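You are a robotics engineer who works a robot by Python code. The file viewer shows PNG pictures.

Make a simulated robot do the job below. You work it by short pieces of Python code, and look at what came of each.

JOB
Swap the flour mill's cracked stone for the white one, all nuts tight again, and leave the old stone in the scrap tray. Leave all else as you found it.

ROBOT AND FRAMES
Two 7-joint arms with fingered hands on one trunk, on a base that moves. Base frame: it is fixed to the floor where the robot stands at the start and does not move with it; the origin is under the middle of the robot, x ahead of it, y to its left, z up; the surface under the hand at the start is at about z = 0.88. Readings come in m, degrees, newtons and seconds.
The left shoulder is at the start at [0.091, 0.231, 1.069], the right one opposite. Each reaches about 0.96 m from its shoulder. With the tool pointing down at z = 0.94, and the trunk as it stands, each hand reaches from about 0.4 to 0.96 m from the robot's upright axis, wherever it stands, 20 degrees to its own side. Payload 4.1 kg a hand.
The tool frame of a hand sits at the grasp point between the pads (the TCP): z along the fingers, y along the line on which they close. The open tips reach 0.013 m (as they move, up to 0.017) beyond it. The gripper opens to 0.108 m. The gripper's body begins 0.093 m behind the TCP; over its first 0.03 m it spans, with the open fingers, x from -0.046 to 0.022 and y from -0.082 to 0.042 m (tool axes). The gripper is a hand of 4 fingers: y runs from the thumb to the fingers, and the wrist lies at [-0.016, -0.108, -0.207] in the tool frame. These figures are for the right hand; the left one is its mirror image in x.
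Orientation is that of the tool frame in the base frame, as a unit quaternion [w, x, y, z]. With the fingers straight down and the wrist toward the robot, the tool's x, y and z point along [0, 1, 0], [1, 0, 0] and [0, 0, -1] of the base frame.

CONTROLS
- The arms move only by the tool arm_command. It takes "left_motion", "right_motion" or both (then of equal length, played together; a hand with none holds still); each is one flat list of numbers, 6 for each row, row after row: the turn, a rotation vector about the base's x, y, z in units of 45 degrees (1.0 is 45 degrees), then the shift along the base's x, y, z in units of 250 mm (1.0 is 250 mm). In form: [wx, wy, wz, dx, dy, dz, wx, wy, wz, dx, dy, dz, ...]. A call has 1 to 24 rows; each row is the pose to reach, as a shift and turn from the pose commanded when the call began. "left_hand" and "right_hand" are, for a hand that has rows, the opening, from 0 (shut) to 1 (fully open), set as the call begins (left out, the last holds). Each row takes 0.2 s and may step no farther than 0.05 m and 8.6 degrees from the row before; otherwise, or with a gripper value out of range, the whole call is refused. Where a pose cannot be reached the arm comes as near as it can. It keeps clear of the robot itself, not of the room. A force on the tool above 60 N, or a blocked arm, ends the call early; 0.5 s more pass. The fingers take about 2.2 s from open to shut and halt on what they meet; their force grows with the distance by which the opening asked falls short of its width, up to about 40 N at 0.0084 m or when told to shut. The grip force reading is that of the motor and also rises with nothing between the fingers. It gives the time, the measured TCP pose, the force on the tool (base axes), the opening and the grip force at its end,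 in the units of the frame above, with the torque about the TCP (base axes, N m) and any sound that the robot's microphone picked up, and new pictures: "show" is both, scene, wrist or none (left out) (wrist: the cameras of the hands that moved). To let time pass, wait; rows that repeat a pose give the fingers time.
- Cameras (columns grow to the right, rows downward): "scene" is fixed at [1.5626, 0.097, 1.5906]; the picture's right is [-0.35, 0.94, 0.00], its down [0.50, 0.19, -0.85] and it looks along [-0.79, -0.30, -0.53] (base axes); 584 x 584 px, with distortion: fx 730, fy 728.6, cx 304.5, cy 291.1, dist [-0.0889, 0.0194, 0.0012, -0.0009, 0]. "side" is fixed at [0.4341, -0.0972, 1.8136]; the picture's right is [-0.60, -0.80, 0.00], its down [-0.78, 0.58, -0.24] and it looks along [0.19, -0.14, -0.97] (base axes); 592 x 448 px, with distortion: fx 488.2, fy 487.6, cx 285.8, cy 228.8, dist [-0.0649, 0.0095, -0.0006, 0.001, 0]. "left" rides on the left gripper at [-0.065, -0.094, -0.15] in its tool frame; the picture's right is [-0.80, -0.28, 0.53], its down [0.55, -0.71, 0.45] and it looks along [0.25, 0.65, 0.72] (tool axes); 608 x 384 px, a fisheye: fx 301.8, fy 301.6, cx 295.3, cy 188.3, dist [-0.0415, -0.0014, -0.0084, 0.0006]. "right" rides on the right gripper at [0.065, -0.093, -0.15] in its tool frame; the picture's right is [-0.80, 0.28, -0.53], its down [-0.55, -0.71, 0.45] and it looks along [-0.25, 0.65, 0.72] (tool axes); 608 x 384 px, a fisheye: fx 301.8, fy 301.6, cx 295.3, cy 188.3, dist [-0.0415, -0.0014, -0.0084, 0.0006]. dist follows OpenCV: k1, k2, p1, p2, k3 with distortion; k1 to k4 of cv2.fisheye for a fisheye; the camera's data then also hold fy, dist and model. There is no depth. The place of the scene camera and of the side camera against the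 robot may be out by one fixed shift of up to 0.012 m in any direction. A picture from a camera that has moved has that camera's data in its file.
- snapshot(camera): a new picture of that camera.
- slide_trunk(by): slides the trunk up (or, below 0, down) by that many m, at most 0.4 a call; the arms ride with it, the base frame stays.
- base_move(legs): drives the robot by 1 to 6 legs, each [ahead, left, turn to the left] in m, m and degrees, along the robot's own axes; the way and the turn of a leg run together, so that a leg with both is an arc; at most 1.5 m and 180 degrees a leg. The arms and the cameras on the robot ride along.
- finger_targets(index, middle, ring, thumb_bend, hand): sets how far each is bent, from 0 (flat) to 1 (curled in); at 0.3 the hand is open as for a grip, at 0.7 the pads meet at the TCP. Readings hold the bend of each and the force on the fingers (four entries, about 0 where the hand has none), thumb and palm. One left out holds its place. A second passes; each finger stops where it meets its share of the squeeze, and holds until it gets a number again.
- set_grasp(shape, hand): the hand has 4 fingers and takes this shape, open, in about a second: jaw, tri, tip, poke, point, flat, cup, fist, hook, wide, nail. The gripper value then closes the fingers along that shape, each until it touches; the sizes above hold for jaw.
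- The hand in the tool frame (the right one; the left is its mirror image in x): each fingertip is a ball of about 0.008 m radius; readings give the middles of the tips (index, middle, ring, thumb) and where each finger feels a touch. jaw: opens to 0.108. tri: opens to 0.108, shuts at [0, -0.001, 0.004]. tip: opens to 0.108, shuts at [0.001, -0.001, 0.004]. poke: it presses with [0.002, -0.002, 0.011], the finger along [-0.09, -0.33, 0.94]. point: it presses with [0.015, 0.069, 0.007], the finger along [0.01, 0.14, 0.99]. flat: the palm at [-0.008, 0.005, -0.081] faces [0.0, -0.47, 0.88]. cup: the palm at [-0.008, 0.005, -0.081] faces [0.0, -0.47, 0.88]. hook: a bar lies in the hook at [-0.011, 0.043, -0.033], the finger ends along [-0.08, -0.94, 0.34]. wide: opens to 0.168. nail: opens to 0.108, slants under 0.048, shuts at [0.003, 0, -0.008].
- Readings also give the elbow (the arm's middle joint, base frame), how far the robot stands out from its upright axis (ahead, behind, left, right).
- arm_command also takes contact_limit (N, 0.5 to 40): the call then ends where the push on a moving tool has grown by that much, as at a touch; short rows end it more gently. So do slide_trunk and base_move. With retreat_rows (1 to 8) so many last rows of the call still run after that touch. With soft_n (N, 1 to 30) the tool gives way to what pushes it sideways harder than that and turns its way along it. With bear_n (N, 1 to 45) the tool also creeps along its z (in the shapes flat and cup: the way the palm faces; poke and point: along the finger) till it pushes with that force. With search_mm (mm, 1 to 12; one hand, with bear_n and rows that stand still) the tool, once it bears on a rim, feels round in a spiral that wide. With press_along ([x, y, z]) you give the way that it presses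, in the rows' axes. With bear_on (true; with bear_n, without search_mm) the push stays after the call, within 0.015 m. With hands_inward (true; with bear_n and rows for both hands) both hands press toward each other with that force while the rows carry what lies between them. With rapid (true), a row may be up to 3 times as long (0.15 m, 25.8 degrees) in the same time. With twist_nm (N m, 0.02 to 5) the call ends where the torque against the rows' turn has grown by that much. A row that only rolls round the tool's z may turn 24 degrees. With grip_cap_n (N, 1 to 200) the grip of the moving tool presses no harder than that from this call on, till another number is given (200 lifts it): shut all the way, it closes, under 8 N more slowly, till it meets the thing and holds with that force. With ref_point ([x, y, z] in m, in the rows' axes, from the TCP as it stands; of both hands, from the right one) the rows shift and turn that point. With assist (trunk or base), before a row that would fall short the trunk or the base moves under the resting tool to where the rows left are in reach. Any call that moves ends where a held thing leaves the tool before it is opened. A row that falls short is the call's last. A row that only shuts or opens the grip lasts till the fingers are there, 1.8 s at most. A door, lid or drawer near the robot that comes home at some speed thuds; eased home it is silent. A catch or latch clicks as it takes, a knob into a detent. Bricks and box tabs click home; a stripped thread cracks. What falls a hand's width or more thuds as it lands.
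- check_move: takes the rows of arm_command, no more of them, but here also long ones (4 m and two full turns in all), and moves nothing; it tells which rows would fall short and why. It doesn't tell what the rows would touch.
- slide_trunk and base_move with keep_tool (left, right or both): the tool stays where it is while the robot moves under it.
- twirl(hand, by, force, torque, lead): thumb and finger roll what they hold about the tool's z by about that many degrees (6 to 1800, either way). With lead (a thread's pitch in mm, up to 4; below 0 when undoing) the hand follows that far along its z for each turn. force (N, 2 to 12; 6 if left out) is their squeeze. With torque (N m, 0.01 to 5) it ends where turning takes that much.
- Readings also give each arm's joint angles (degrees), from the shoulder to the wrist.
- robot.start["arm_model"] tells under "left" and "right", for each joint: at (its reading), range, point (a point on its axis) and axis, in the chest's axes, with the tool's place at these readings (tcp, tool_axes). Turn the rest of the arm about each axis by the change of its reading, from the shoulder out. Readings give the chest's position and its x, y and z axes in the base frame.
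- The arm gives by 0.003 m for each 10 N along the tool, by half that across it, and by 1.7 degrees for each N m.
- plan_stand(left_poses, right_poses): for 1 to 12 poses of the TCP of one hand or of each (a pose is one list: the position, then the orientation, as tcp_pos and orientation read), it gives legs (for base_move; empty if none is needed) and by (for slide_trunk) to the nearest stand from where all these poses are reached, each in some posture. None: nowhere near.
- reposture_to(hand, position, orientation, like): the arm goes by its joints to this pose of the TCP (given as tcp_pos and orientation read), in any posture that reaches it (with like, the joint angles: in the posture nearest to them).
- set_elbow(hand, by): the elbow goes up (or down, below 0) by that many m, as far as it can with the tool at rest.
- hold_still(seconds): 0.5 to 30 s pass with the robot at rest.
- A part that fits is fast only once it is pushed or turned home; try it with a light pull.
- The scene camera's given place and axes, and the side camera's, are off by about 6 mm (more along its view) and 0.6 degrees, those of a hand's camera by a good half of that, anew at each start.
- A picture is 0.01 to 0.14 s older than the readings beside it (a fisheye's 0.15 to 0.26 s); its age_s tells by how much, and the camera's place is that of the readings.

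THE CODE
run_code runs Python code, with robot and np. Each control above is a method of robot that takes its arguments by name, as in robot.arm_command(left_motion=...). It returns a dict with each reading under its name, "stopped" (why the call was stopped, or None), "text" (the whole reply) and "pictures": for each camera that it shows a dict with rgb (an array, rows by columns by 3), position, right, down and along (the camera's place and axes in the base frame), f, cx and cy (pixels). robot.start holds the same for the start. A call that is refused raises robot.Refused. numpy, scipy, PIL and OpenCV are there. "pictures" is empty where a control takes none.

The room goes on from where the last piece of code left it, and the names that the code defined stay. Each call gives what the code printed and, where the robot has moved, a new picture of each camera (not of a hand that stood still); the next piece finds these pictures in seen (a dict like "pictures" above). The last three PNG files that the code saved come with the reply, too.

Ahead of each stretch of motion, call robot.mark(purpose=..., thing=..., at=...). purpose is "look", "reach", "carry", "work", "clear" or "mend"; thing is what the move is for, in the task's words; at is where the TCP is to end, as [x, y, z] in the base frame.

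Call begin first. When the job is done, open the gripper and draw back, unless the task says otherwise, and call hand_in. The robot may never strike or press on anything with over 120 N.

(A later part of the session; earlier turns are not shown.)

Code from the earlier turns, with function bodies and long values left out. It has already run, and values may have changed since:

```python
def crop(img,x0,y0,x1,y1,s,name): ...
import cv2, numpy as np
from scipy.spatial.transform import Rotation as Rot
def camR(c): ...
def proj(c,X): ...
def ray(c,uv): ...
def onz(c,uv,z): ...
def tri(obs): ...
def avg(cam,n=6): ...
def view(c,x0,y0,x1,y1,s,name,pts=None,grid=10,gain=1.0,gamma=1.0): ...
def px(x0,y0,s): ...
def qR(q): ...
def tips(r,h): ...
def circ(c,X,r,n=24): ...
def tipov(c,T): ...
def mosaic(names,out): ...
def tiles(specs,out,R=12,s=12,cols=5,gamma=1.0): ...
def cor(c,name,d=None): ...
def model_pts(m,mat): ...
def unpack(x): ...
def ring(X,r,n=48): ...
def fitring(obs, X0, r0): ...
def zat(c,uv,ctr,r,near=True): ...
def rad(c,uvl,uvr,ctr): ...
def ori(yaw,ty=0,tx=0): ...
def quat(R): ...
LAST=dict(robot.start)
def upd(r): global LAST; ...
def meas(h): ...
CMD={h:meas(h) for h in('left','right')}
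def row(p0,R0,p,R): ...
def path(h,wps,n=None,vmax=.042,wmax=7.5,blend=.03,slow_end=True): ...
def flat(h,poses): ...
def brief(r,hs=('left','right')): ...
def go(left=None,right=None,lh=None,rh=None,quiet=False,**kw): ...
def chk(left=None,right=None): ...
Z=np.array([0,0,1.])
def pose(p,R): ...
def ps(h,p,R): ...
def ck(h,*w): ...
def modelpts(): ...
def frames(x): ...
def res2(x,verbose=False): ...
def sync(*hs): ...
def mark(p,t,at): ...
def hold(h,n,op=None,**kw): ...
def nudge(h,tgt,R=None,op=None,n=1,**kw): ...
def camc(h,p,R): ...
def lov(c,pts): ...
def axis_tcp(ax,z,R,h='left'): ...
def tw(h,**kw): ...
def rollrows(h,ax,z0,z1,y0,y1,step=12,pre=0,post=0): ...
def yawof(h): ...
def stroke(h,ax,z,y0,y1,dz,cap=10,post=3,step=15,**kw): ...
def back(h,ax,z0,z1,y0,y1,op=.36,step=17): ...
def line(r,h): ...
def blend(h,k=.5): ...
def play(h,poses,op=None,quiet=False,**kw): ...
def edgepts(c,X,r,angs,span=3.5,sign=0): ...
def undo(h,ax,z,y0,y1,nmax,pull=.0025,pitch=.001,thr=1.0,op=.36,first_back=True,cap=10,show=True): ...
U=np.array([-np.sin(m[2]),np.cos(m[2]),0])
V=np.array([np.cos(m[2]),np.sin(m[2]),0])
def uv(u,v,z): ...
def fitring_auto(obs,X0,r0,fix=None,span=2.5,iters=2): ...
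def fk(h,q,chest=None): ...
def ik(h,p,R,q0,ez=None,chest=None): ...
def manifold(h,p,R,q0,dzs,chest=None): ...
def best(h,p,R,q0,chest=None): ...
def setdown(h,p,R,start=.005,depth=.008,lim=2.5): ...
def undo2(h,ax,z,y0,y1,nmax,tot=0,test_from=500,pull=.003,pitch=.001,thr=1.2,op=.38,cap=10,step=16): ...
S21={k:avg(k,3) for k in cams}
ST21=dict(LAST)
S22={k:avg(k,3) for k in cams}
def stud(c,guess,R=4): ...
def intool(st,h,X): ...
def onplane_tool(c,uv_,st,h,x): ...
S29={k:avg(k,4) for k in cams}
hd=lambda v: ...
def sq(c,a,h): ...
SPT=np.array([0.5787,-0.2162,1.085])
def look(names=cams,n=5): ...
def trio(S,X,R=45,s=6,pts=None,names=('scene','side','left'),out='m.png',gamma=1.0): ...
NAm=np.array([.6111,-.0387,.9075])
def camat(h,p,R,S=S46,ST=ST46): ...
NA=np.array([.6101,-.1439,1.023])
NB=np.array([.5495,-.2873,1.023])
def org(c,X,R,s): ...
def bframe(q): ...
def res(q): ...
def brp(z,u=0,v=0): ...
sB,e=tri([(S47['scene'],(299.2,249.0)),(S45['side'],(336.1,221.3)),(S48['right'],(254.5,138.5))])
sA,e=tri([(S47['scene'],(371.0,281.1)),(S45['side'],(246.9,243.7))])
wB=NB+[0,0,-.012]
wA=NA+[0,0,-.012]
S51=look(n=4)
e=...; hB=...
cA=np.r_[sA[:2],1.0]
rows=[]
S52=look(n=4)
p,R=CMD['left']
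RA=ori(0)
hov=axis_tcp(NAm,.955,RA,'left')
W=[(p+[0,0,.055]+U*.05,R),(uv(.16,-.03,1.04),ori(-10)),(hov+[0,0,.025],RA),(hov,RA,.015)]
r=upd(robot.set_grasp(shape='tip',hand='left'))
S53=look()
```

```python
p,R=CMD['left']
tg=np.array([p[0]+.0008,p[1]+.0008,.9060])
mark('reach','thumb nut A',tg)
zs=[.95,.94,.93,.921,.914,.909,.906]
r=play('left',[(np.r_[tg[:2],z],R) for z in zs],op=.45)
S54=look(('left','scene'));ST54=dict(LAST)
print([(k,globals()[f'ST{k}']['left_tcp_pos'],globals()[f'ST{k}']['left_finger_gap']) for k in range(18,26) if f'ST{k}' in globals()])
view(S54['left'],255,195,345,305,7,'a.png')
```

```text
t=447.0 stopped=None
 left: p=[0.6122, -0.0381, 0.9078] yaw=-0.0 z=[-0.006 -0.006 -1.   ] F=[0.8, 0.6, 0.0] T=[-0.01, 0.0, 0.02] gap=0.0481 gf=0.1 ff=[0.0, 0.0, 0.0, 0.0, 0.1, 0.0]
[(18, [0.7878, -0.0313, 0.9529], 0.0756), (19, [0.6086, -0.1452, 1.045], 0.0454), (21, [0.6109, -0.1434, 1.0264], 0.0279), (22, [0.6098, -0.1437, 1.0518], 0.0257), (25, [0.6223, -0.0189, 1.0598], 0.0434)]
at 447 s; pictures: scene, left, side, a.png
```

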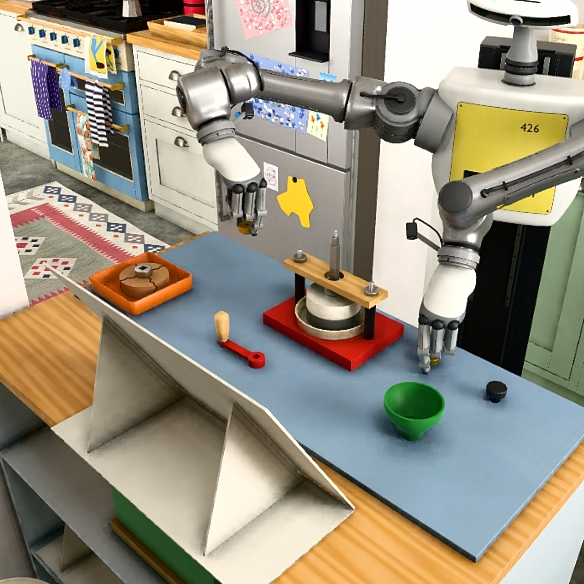

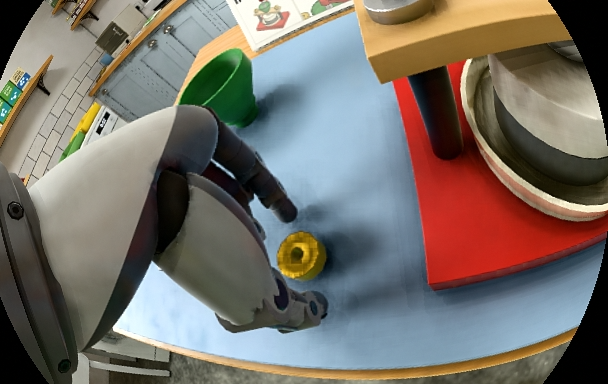

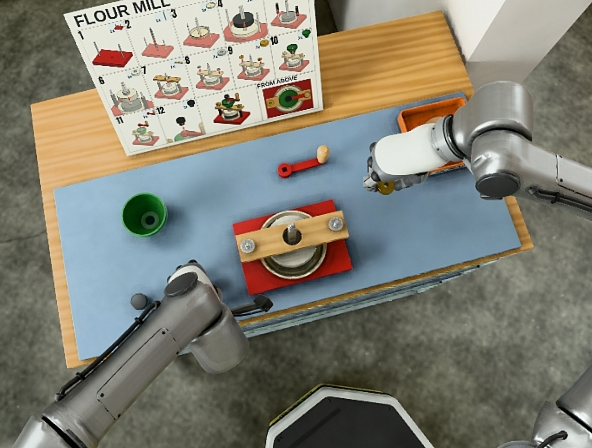

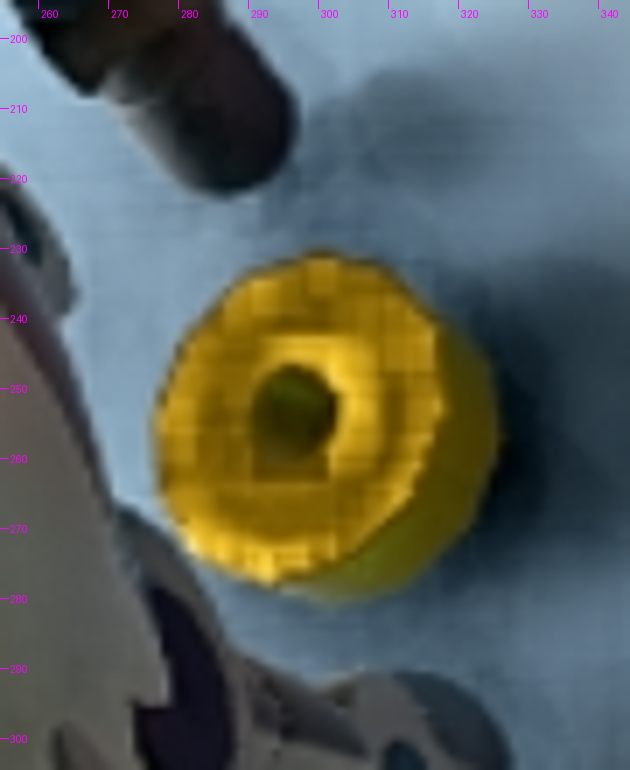

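```python
view(S21['left'],255,195,345,305,7,'/tmp/a.jpg');view(S22['left'],255,195,345,305,7,'/tmp/b.jpg');view(S54['left'],255,195,345,305,7,'/tmp/c.jpg');mosaic(['/tmp/a.jpg','/tmp/b.jpg','/tmp/c.jpg'],'m.png')
X=onz(S54['left'],(296.5,253.5),.907);print(X,intool(ST54,'left',X),ST21['left_fingertips'],ST54['left_fingertips'])
```

```text
[ 0.6107 -0.0396  0.907 ] [-0.0015 -0.0015  0.0008] [[-0.0006, 0.0203, 0.004], [0.0097, -0.0036, -0.0628], [0.0267, -0.0055, -0.0694], [0.0004, -0.0207, 0.0023]] [[-0.0005, 0.0293, 0.0037], [0.0096, -0.0046, -0.0507], [0.0269, -0.0082, -0.0603], [0.0033, -0.0329, 0.0031]]
at 447 s; pictures: m.png
```

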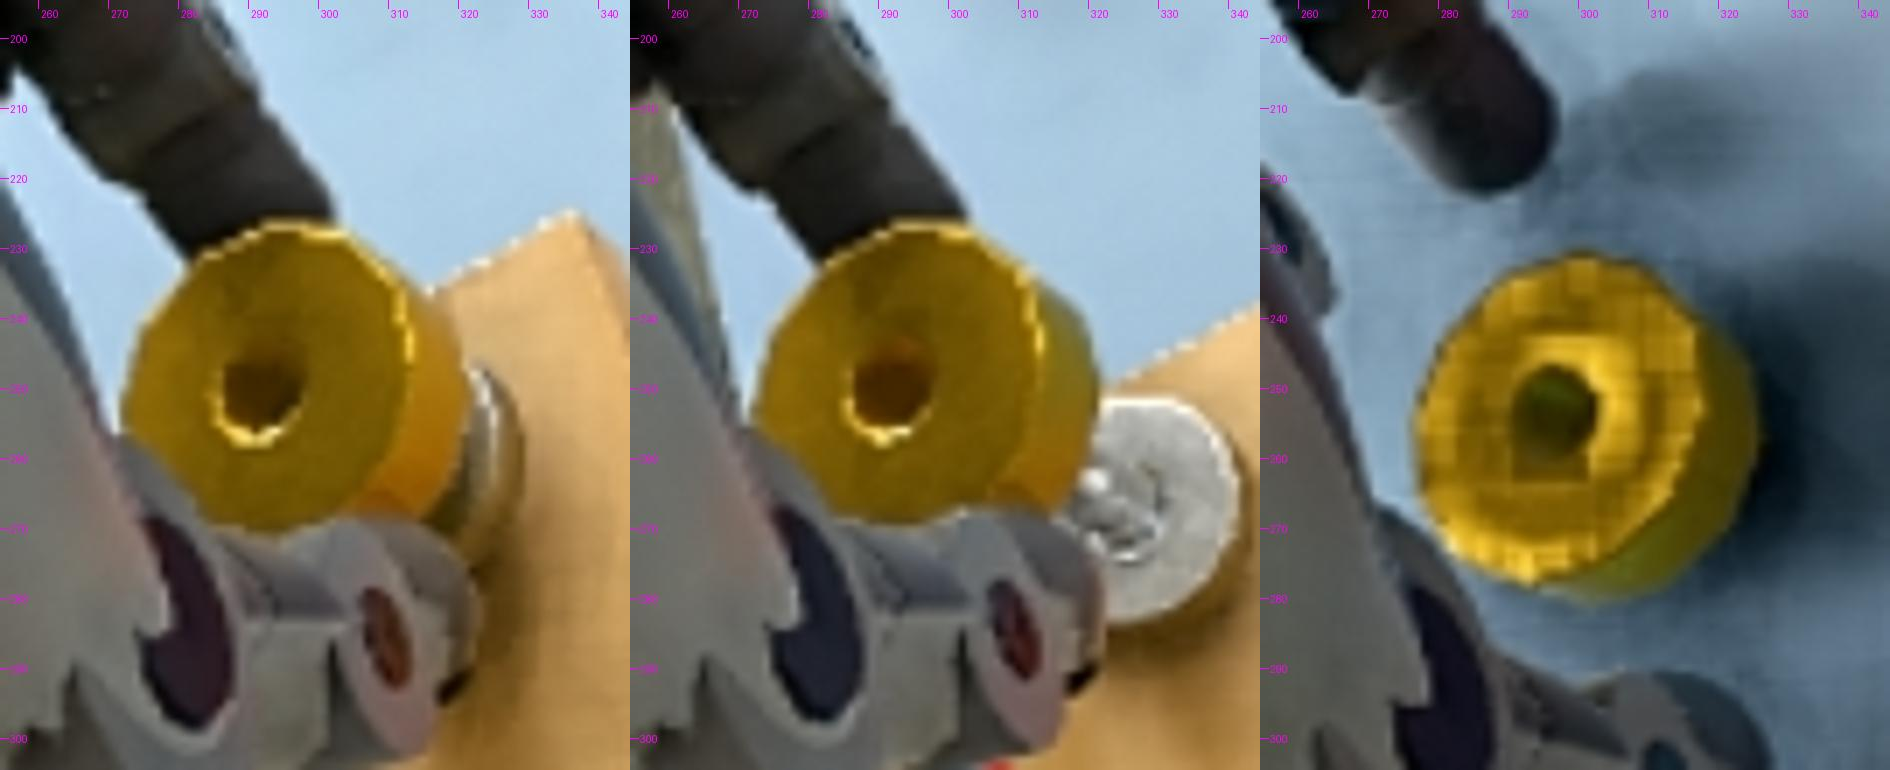

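```python
p,R=CMD['left'];p2=p+[-.002,-.0016,-.0012]
r=play('left',[(p2,R)]*5,op=0.0,grip_cap_n=10)
print(LAST['left_fingertips'])
S55=look(('left',));ST55=dict(LAST)
view(S55['left'],255,195,345,305,7,'/tmp/c.jpg');mosaic(['/tmp/a.jpg','/tmp/c.jpg'],'m.png')
for p,y in ((uv(.16,0,1.05),0),(uv(.16,0,1.06),-23),(uv(.15,.03,1.06),-35),(uv(.16,0,1.06),-40)):
    c=camat('left',np.array(p),ori(y),S55,ST55);print(p,y,c['position'].round(3),proj(c,[NB,NA,NB+[0,0,.02],SPT,uv(0,0,1.0)]).round().tolist())
```

```text
t=448.5 stopped=None
 left: p=[0.6092, -0.0395, 0.9067] yaw=-0.0 z=[-0.006 -0.006 -1.   ] F=[0.4, -0.9, 0.6] T=[0.0, 0.03, -0.01] gap=0.0262 gf=10.0 ff=[7.1, 0.0, 0.0, 0.1, 7.1, 0.1]
   mean [0.06, 0.16, 0.03] [0.2, -0.3, -0.67]
[[-0.001, 0.0179, 0.0036], [0.0094, -0.0043, -0.0544], [0.0282, -0.0068, -0.0613], [0.0015, -0.0216, 0.0023]]
[ 0.6421 -0.0682  1.05  ] 0 [ 0.554 -0.134  1.193] [[629.0, 182.0], [439.0, 244.0], [636.0, 166.0], [583.0, 154.0], [548.0, 226.0]]
[ 0.6421 -0.0682  1.06  ] -23 [ 0.535 -0.094  1.203] [[564.0, 91.0], [425.0, 204.0], [565.0, 73.0], [510.0, 75.0], [508.0, 159.0]]
[ 0.6658 -0.0891  1.06  ] -35 [ 0.556 -0.092  1.203] [[544.0, 83.0], [429.0, 225.0], [544.0, 65.0], [500.0, 78.0], [500.0, 162.0]]
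[ 0.6421 -0.0682  1.06  ] -40 [ 0.532 -0.062  1.203] [[501.0, 53.0], [403.0, 181.0], [499.0, 36.0], [450.0, 44.0], [466.0, 126.0]]
at 448 s; pictures: scene, left, side, m.png
```

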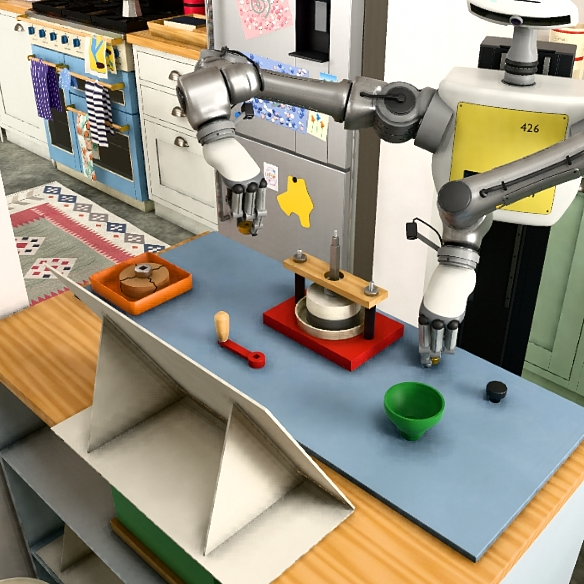

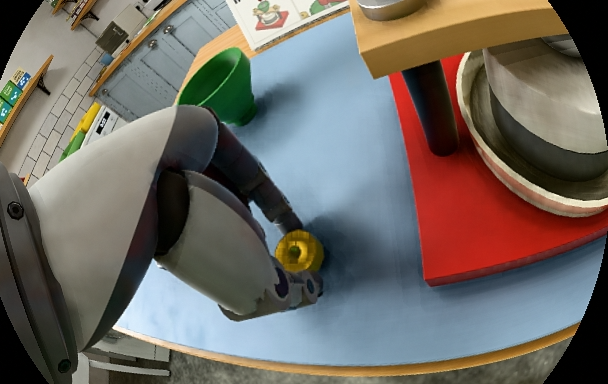

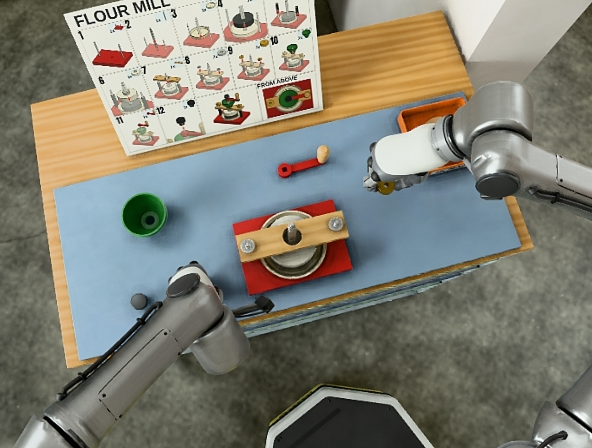

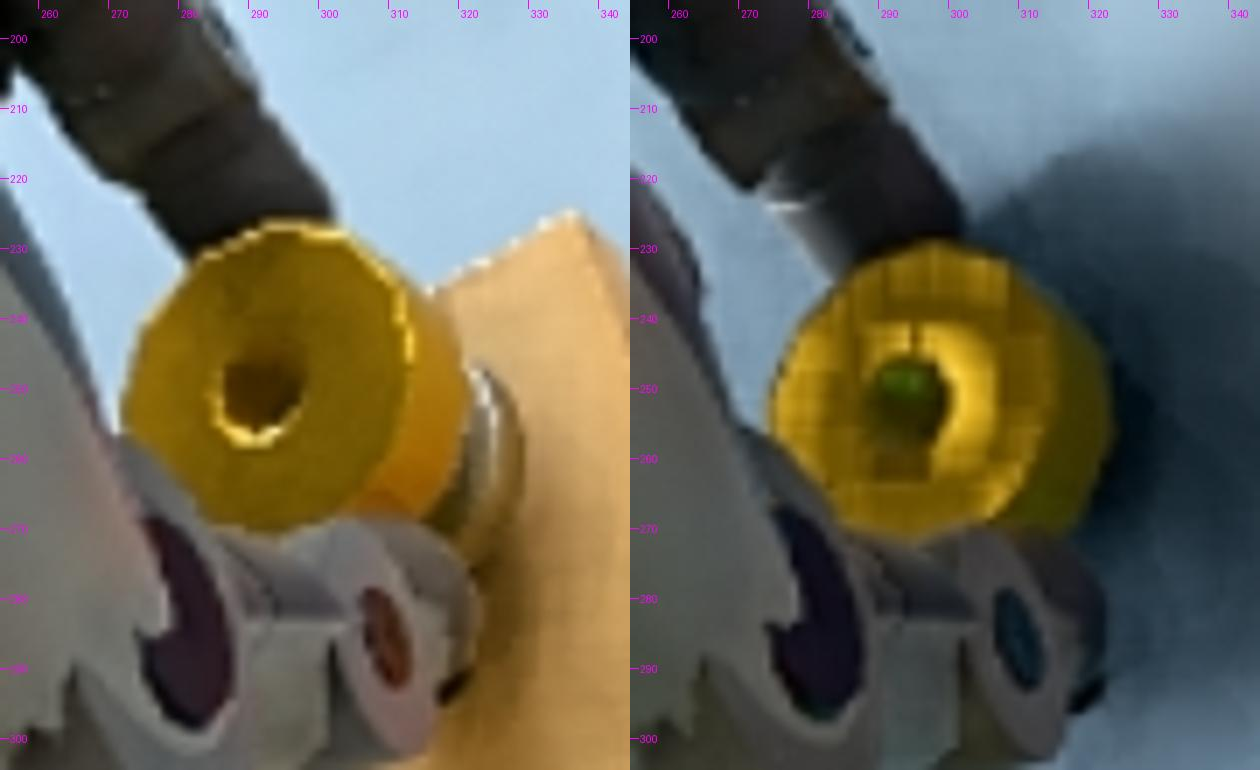

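```python
X=onz(S55['left'],(294.6,251.6),.907);ntA=intool(ST55,'left',X);print(ntA)
p,R=CMD['left'];R70=ori(70)
AXA=np.array([.6100,-.1443])
hv=np.r_[AXA,1.064]-R70.apply(ntA)
W=[(p+[0,0,.02],R,.008),(p+[0,-.005,.10],ori(20)),(np.array([.61,-.085,1.062]),ori(45)),(hv,R70,.02)]
print(ck('left',*[w[:2] for w in W]))
mark('carry','thumb nut A',np.r_[AXA,1.027])
go(left=W,vmax=.03)
r=upd(robot.hold_still(seconds=0.5))
S56=look();ST56=dict(LAST)
view(S56['left'],260,210,360,310,8,'a.png',pts=proj(S56['left'],[NA,sA]))
trio(S56,NA+[0,0,.015],R=30,s=10,names=('scene','right'),out='b.png',pts=[np.r_[AXA,1.023],np.r_[AXA,1.064],np.r_[AXA,1.0485]])
```

```text
[-0.0009  0.0005 -0.0003]
every row is in reach
t=451.6 stopped=None
 left: p=[0.6082, -0.1451, 1.0658] yaw=69.7 z=[-0.002  0.002 -1.   ] F=[0.5, -0.4, -0.5] T=[0.03, 0.01, -0.01] gap=0.0251 gf=9.8 ff=[8.9, 0.1, 0.0, 0.1, 8.9, 0.0]
at 452 s; pictures: scene, left, side, a.png, b.png
```

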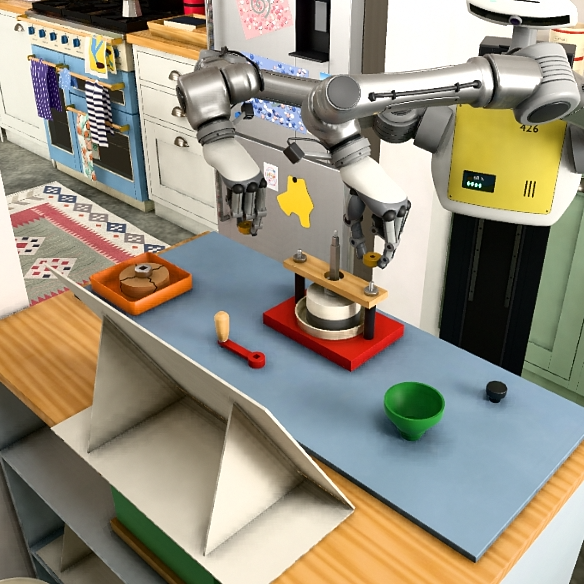

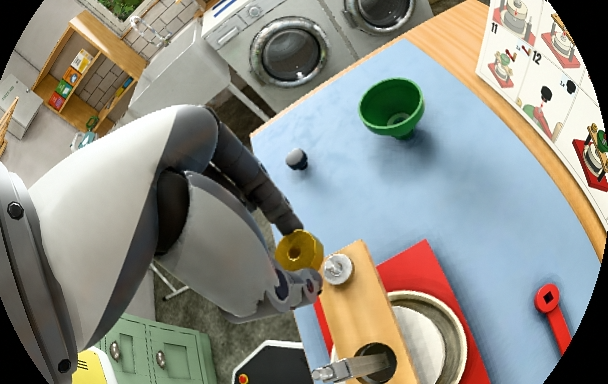

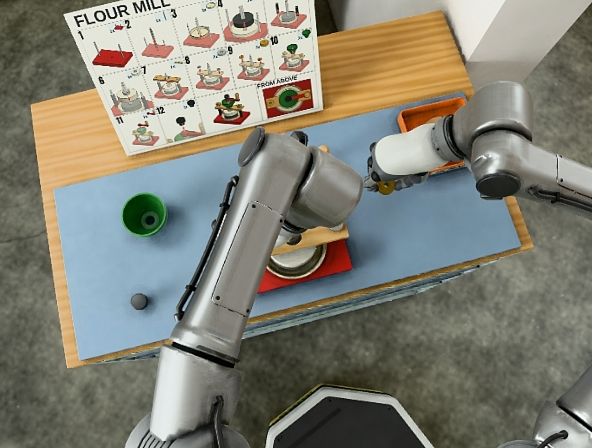

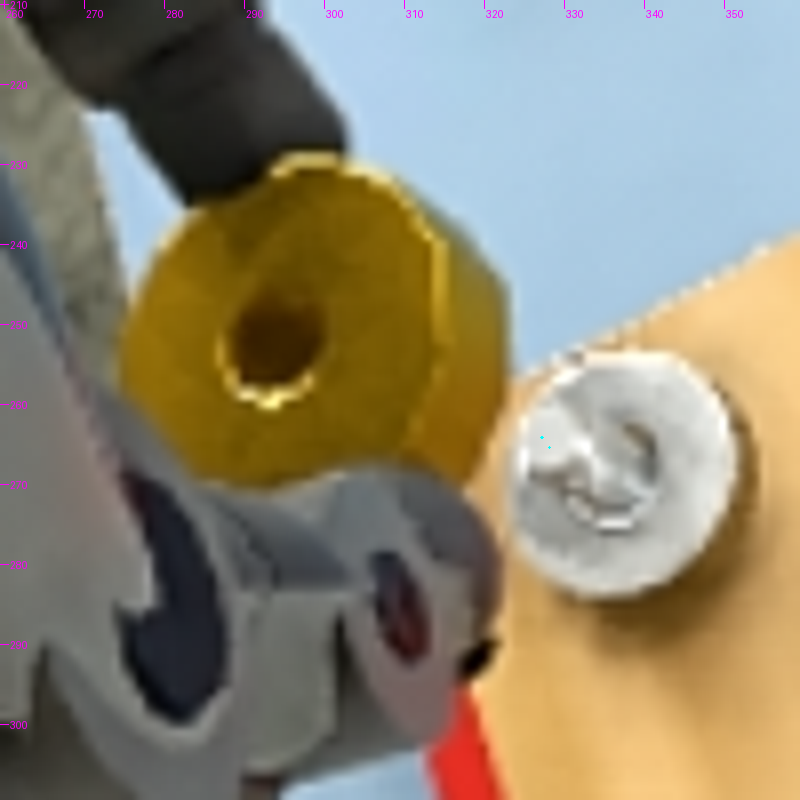

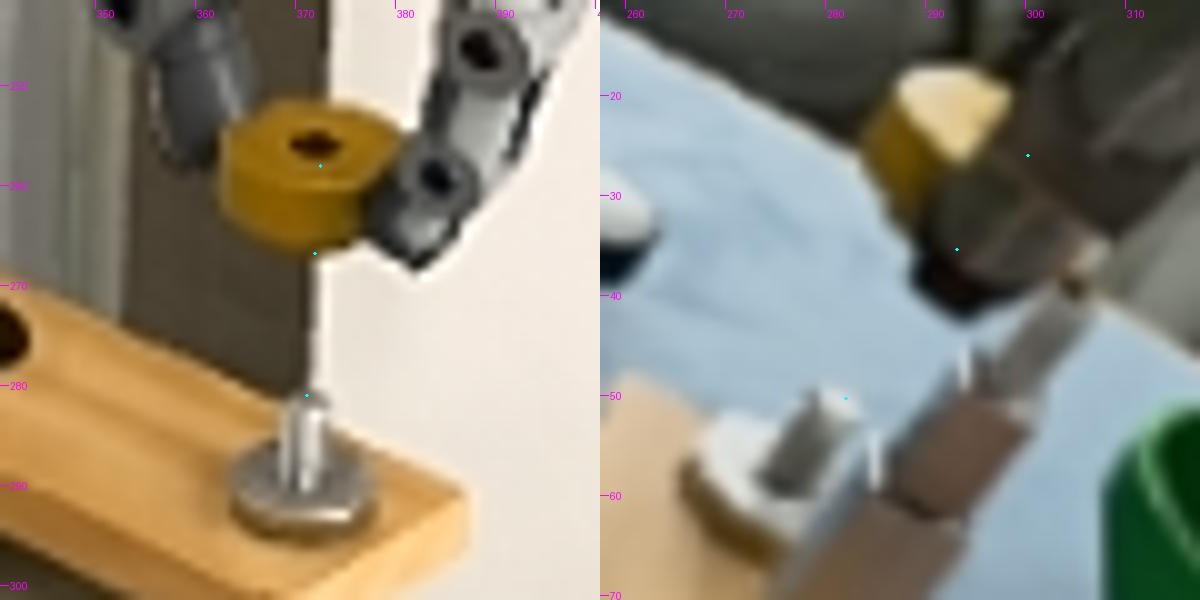

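```python
view(S56['left'],318,248,358,290,20,'a.png',gamma=3,grid=5)
nh,e=tri([(S56['scene'],(372.0,255.8)),(S56['left'],(294.2,251.9))]);print(nh,e,intool(ST56,'left',nh))
st,e=tri([(S56['scene'],(371.0,281.1)),(S56['left'],(326.6,263.0))]);print(st,e,nh-st)
print(tri([(S56['scene'],(371.0,281.1)),(S56['left'],(326.6,263.0)),(S56['right'],(281.2,50.8))]))
print(fitring_auto([(S56['left'],np.arange(-60,130,8))],[.609,-.145,1.0075],.012,fix={2:1.0075}))
print(fitring_auto([(S56['left'],np.arange(-40,40,8)),(S56['left'],np.arange(120,200,8)),(S56['scene'],np.arange(150,260,8))],nh,.0148))
```

```text
[ 0.6073 -0.1461  1.0662] [array([-0.1,  0.1]), array([-0.1, -0.1])] [ 0.0007 -0.001  -0.0003]
[ 0.6108 -0.1439  1.0237] [array([ 0.3, -0.2]), array([0.9, 0.1])] [-0.0035 -0.0022  0.0424]
(array([ 0.61  , -0.1438,  1.0225]), [array([0.5, 0.3]), array([0.8, 1.4]), array([ 0.6, -0.4])])
(array([ 0.6105, -0.1437,  1.0075,  0.0122]), np.float64(0.21), 24)
(array([ 0.607 , -0.1455,  1.0659,  0.014 ]), np.float64(0.17), 34)
at 452 s; pictures: a.png
```

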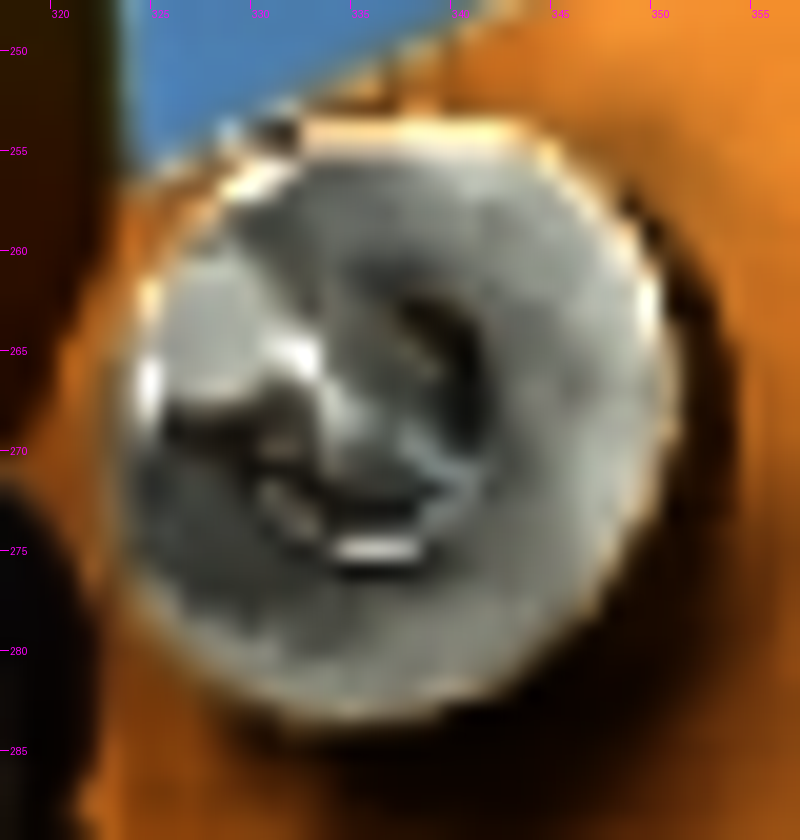

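```python
st,e=tri([(S56['scene'],(371.0,281.1)),(S56['left'],(328.0,263.9))]);print(st,e,nh-st)
d=st-nh;d=np.array([d[0]*.95,d[1],0])
p,R=CMD['left'];p2=p+d
rows=[(p+d*k+[0,0,-z],R) for k,z in((.4,.003),(.8,.009),(1,.015),(1,.020),(1,.023),(1,.0245),(1,.0245))]
r=play('left',rows)
S57=look(n=5);ST57=dict(LAST)
view(S57['left'],260,210,360,310,8,'a.png')
trio(S57,NA+[0,0,.005],R=30,s=10,names=('scene','right'),out='b.png',pts=[st,st+[0,0,.018]])
nh2,e=tri([(S57['scene'],proj(S57['scene'],st+[0,0,.018])[0]),(S57['left'],(294.2,251.9))]);print(nh2,e)
```

```text
[ 0.6107 -0.1444  1.0232] [array([0., 0.]), array([ 0.1, -0. ])] [-0.0034 -0.0017  0.0429]
t=454.7 stopped=None
 left: p=[0.6113, -0.1412, 1.0402] yaw=69.9 z=[ 0.001 -0.004 -1.   ] F=[-0.2, 0.3, -0.2] T=[0.04, -0.02, -0.02] gap=0.0251 gf=10.3 ff=[8.9, 0.0, 0.0, 0.0, 8.8, 0.1]
[ 0.6114 -0.1434  1.0425] [array([ 0.5, -0.4]), array([1.8, 0.3])]
at 455 s; pictures: scene, left, side, a.png, b.png
```

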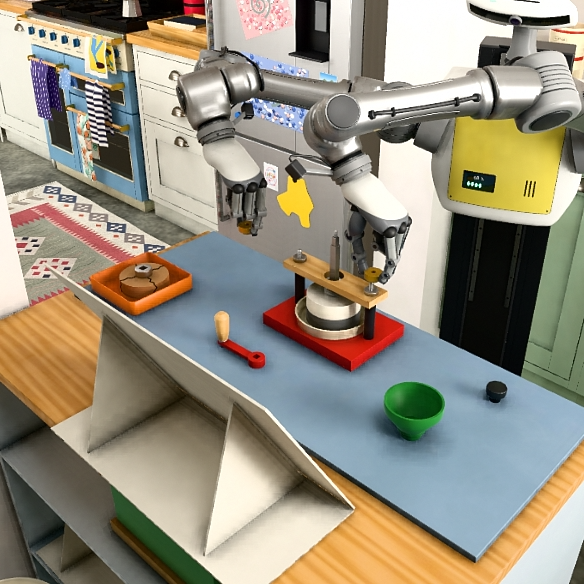

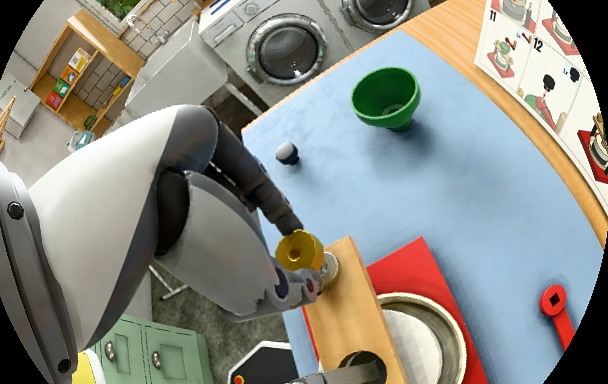

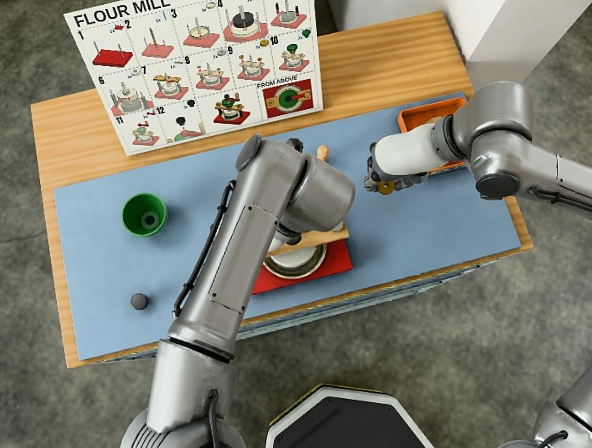

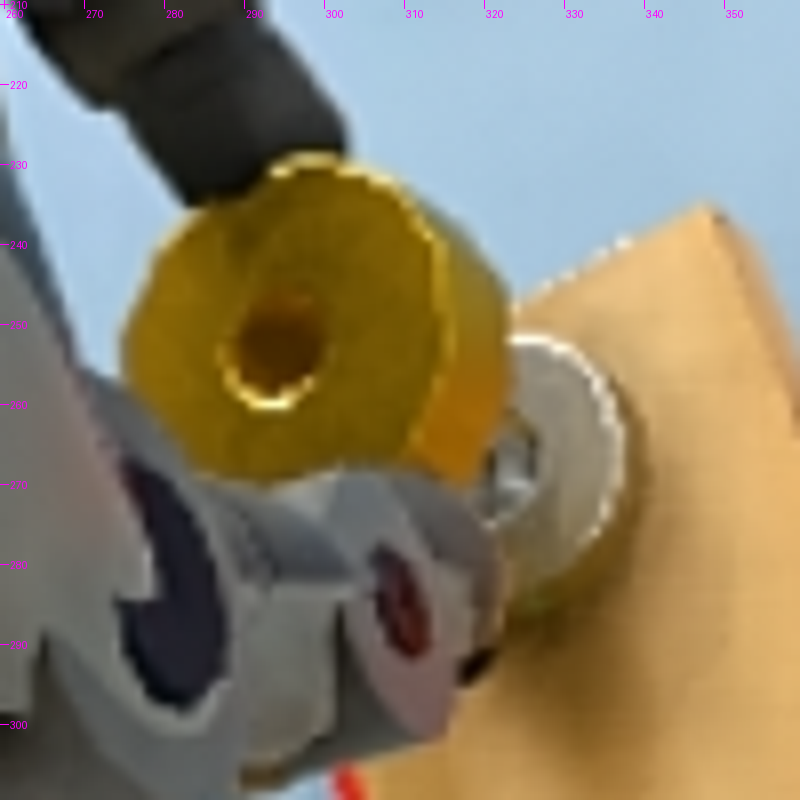

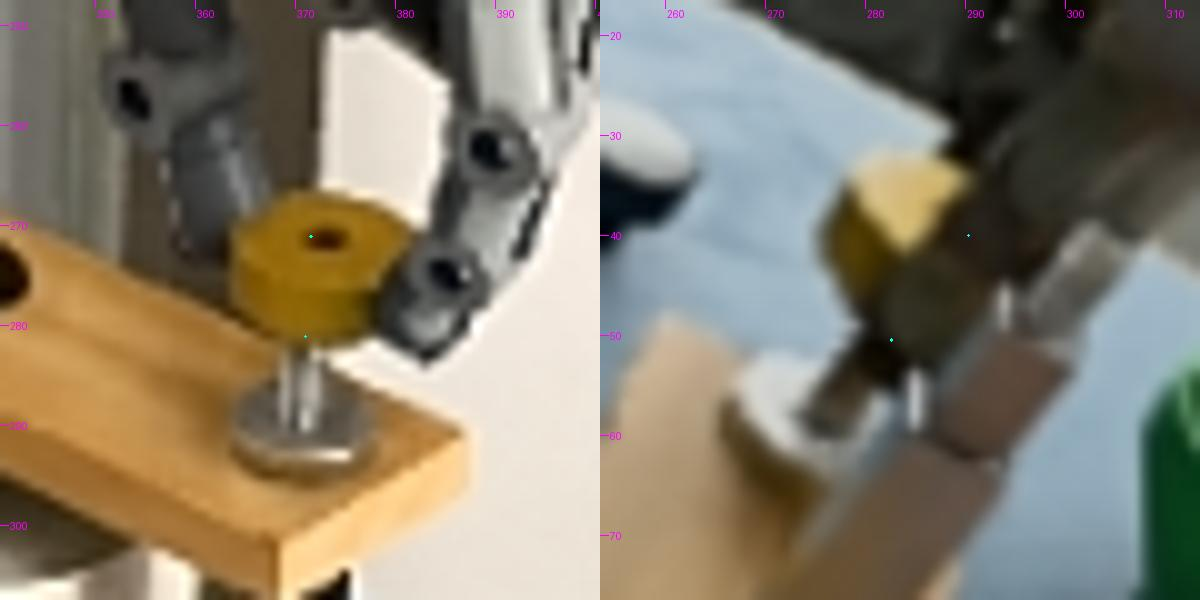

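```python
nh2,e=tri([(S57['scene'],(373.1,271.3)),(S57['left'],(294.2,251.9))]);print(nh2,e)
w1=fitring_auto([(S56['left'],np.arange(-20,100,8))],[.6105,-.1437,1.0075],.0122,fix={2:1.0075,3:.0122});print(w1)
w2=fitring_auto([(S57['left'],np.arange(-20,100,8))],[.6105,-.1437,1.0075],.0122,fix={2:1.0075,3:.0122});print(w2)
view(S57['left'],300,230,360,295,12,'a.png',pts=proj(S57['left'],ring(w2[0][:3],.0122)))
# bridge corner as a second reference
print(onz(S56['left'],(360.5,238.0),1.0024),onz(S57['left'],(348.3,234.6),1.0024))
view(S56['left'],320,220,380,285,12,'b.png')
print(onz(S57['left'],(294.2,251.9),1.0405),onz(S56['left'],(294.2,251.9),1.0662))
```

```text
[ 0.6107 -0.1418  1.0416] [array([ 0.1, -0. ]), array([0.4, 0. ])]
(array([ 0.6105, -0.1437,  1.0075,  0.0122]), np.float64(0.16), 15)
(array([ 0.6093, -0.1437,  1.0075,  0.0122]), np.float64(0.31), 15)
[ 0.6399 -0.139   1.0024] [ 0.6389 -0.1384  1.0024]
[ 0.6103 -0.1408  1.0405] [ 0.6074 -0.1462  1.0662]
at 455 s; pictures: a.png, b.png
```

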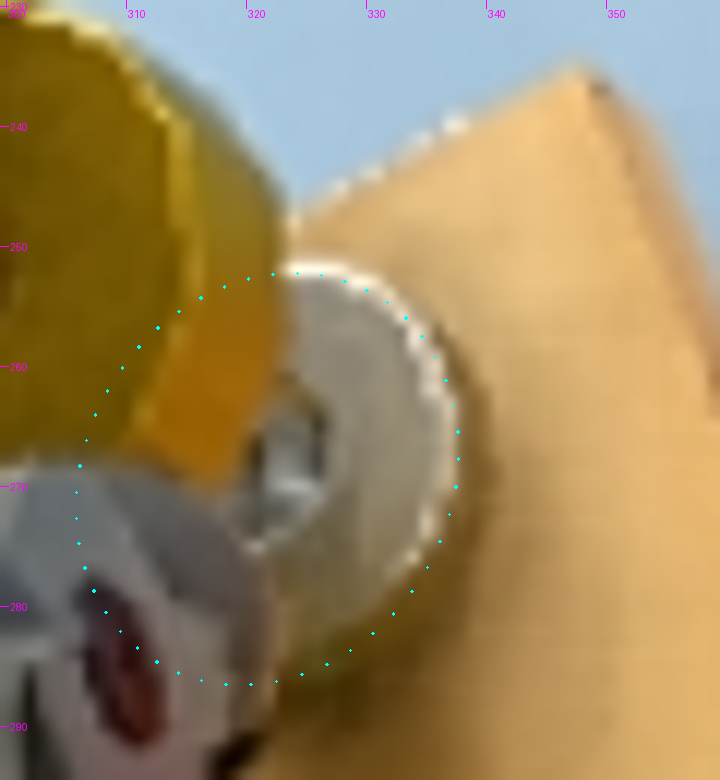

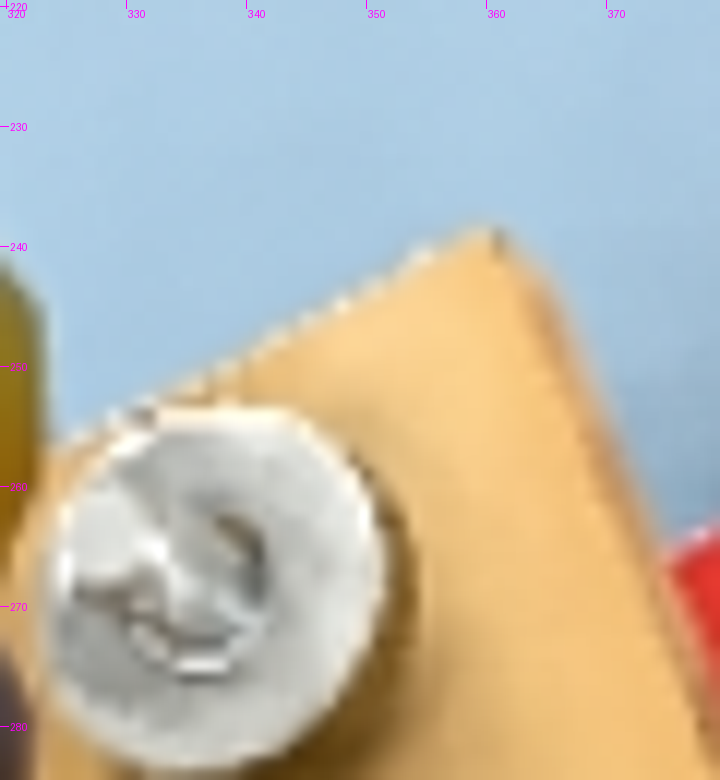

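```python
p,R=CMD['left'];p2=p+[-.0007,-.0019,0]
rows=[(p2,R)]*2+[(p2+[0,0,-z],R) for z in np.arange(.0015,.0181,.0015)]
r=play('left',rows,contact_limit=2.5)
print([l for l in r['text'].split('\n') if 'row' in l])
S58=look(n=4);ST58=dict(LAST)
view(S58['left'],260,210,360,310,8,'a.png')
trio(S58,NA+[0,0,.0],R=30,s=10,names=('scene','right'),out='b.png',pts=[st,st+[0,0,.003]])
```

```text
t=458.3 stopped=stopped in row 14 (left hand): the force on the tool changed by as much as was asked; the commanded pose now lies on the row's line, as far along as the tool got
 left: p=[0.6111, -0.1432, 1.0271] yaw=69.9 z=[ 0.002 -0.002 -1.   ] F=[0.5, 0.3, 1.5] T=[0.03, -0.03, 0.01] gap=0.0232 gf=10.0 ff=[9.0, 0.0, 0.0, 0.0, 9.0, 0.1]
["stopped in row 14 (left hand): the force on the tool changed by as much as was asked; the commanded pose now lies on the row's line, as far along as the tool got"]
at 458 s; pictures: scene, left, side, a.png, b.png
```

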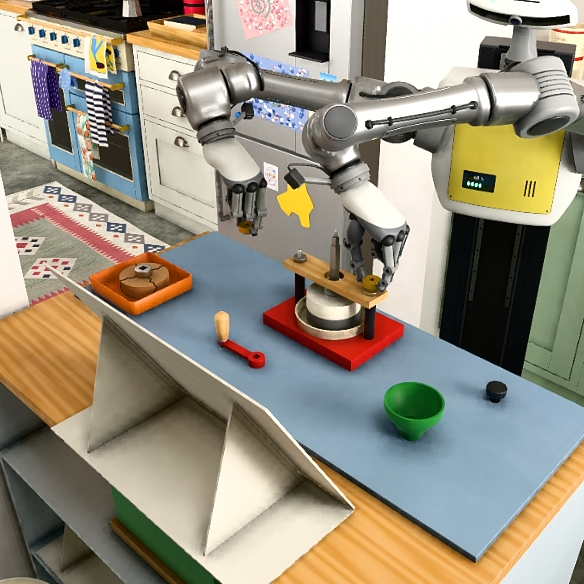

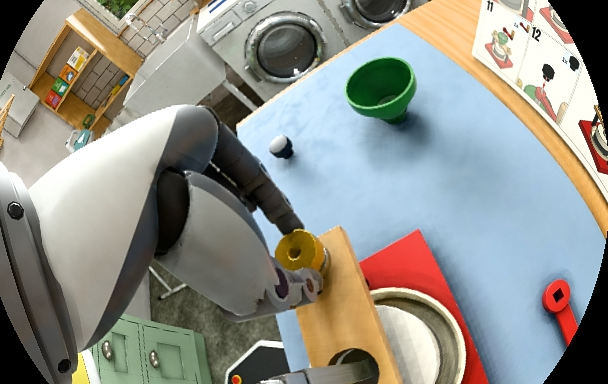

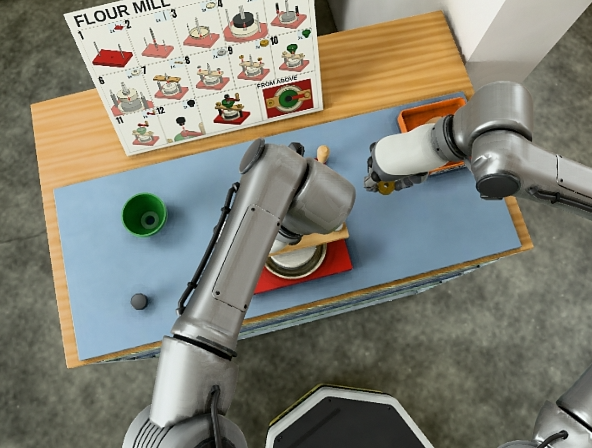

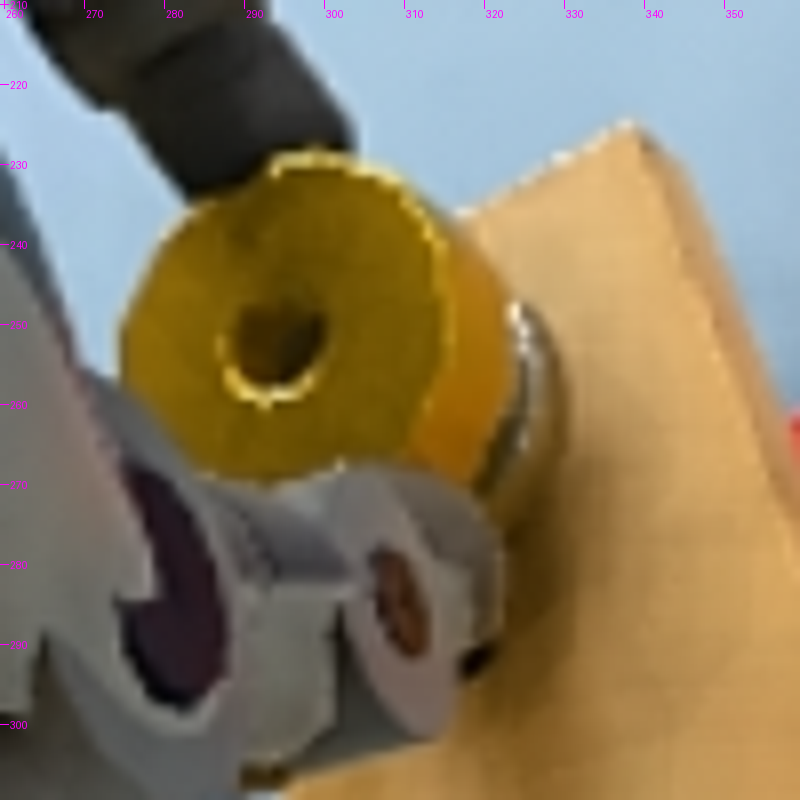

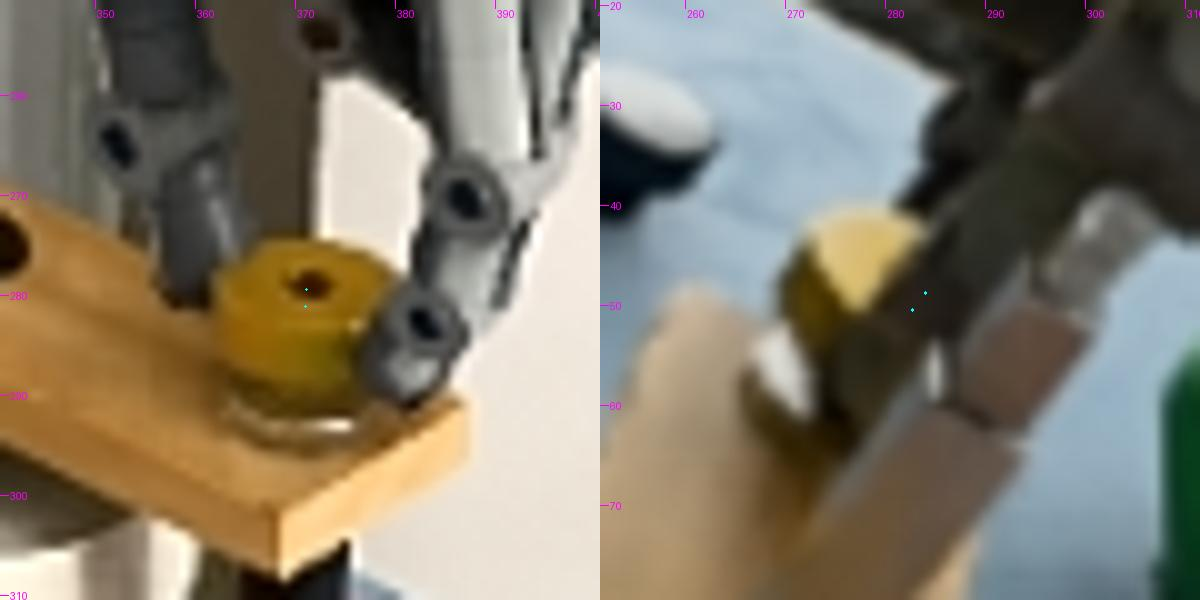

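```python
def fwd(h,ax,z,y0,y1,step=16,push=.0003,cap=8,tw=.08,pre=1,post=0):
    dz=.001*abs(y1-y0)/360+push
    rows=rollrows(h,ax,z,z-dz,y0,y1,step=step,pre=pre,post=post)
    r=play(h,rows,op=0.0,grip_cap_n=cap,quiet=True,twist_nm=tw);line(r,h);print('      F',r[h+'_contact_force'],'tips',r[h+'_fingertips'][0],r[h+'_fingertips'][3])
    return r
def back(h,ax,z,y0,op=.38):
    y=yawof(h);y=y if abs(y-y0)<200 else y+360
    p,R=CMD[h];z0=p[2]-.0035
    rows=[(p,R)]+rollrows(h,ax,z0,z,y,y0,step=18)
    r=play(h,rows,op=op,quiet=True);blend(h,.2)
    if r['stopped'] or 'out of reach' in r['text']:print('back',r['text'][-700:])
    return r
p,R=CMD['left'];axA=(p+R.apply([.0008,-.0004,0]))[:2];print(axA,p)
axA=(axA+np.array([.6103,-.1441]))/2
mark('work','thumb nut A',np.r_[axA,1.021])
z=p[2]-.0035
r=fwd('left',axA,z,70,-58,step=12,push=.0005,cap=10,pre=0);tot=128;z=1.0205
for i in range(2):
    if r['stopped']:break
    back('left',axA,z,70);r=fwd('left',axA,z,70,-58);tot+=128;z-=.00035
r=upd(robot.hold_still(seconds=.5));print(r['left_mean force'])
S59=look(n=4);ST59=dict(LAST)
view(S59['left'],260,210,360,310,8,'a.png')
trio(S59,NA+[0,0,.0],R=30,s=10,names=('scene','right'),out='b.png',pts=[st,st+[0,0,.003]])
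```

```text
[ 0.6102 -0.1433] [ 0.6111 -0.1432  1.0271]
461.2 None [0.6087, -0.1443, 1.0254] -58.2 gap 0.0257 ff 10.3 mean None T [-0.02, -0.02, 0.0] []
      F [3.6, -1.4, 1.1] tips [-0.001, 0.0179, 0.0036] [0.0011, -0.0209, 0.0021]
467.2 None [0.6091, -0.1442, 1.0213] -58.3 gap 0.0237 ff 6.9 mean None T [0.01, 0.01, 0.05] []
      F [0.6, -1.4, -0.4] tips [0.0005, 0.02, 0.0047] [0.001, -0.0193, 0.0029]
473.2 None [0.6103, -0.1447, 1.0231] -58.2 gap 0.0238 ff 7.9 mean None T [-0.04, -0.03, 0.05] []
      F [0.9, 0.3, 0.3] tips [-0.0005, 0.0189, 0.0038] [0.0014, -0.0208, 0.0026]
[1.06, -0.49, -0.09]
at 474 s; pictures: scene, left, side, a.png, b.png
```

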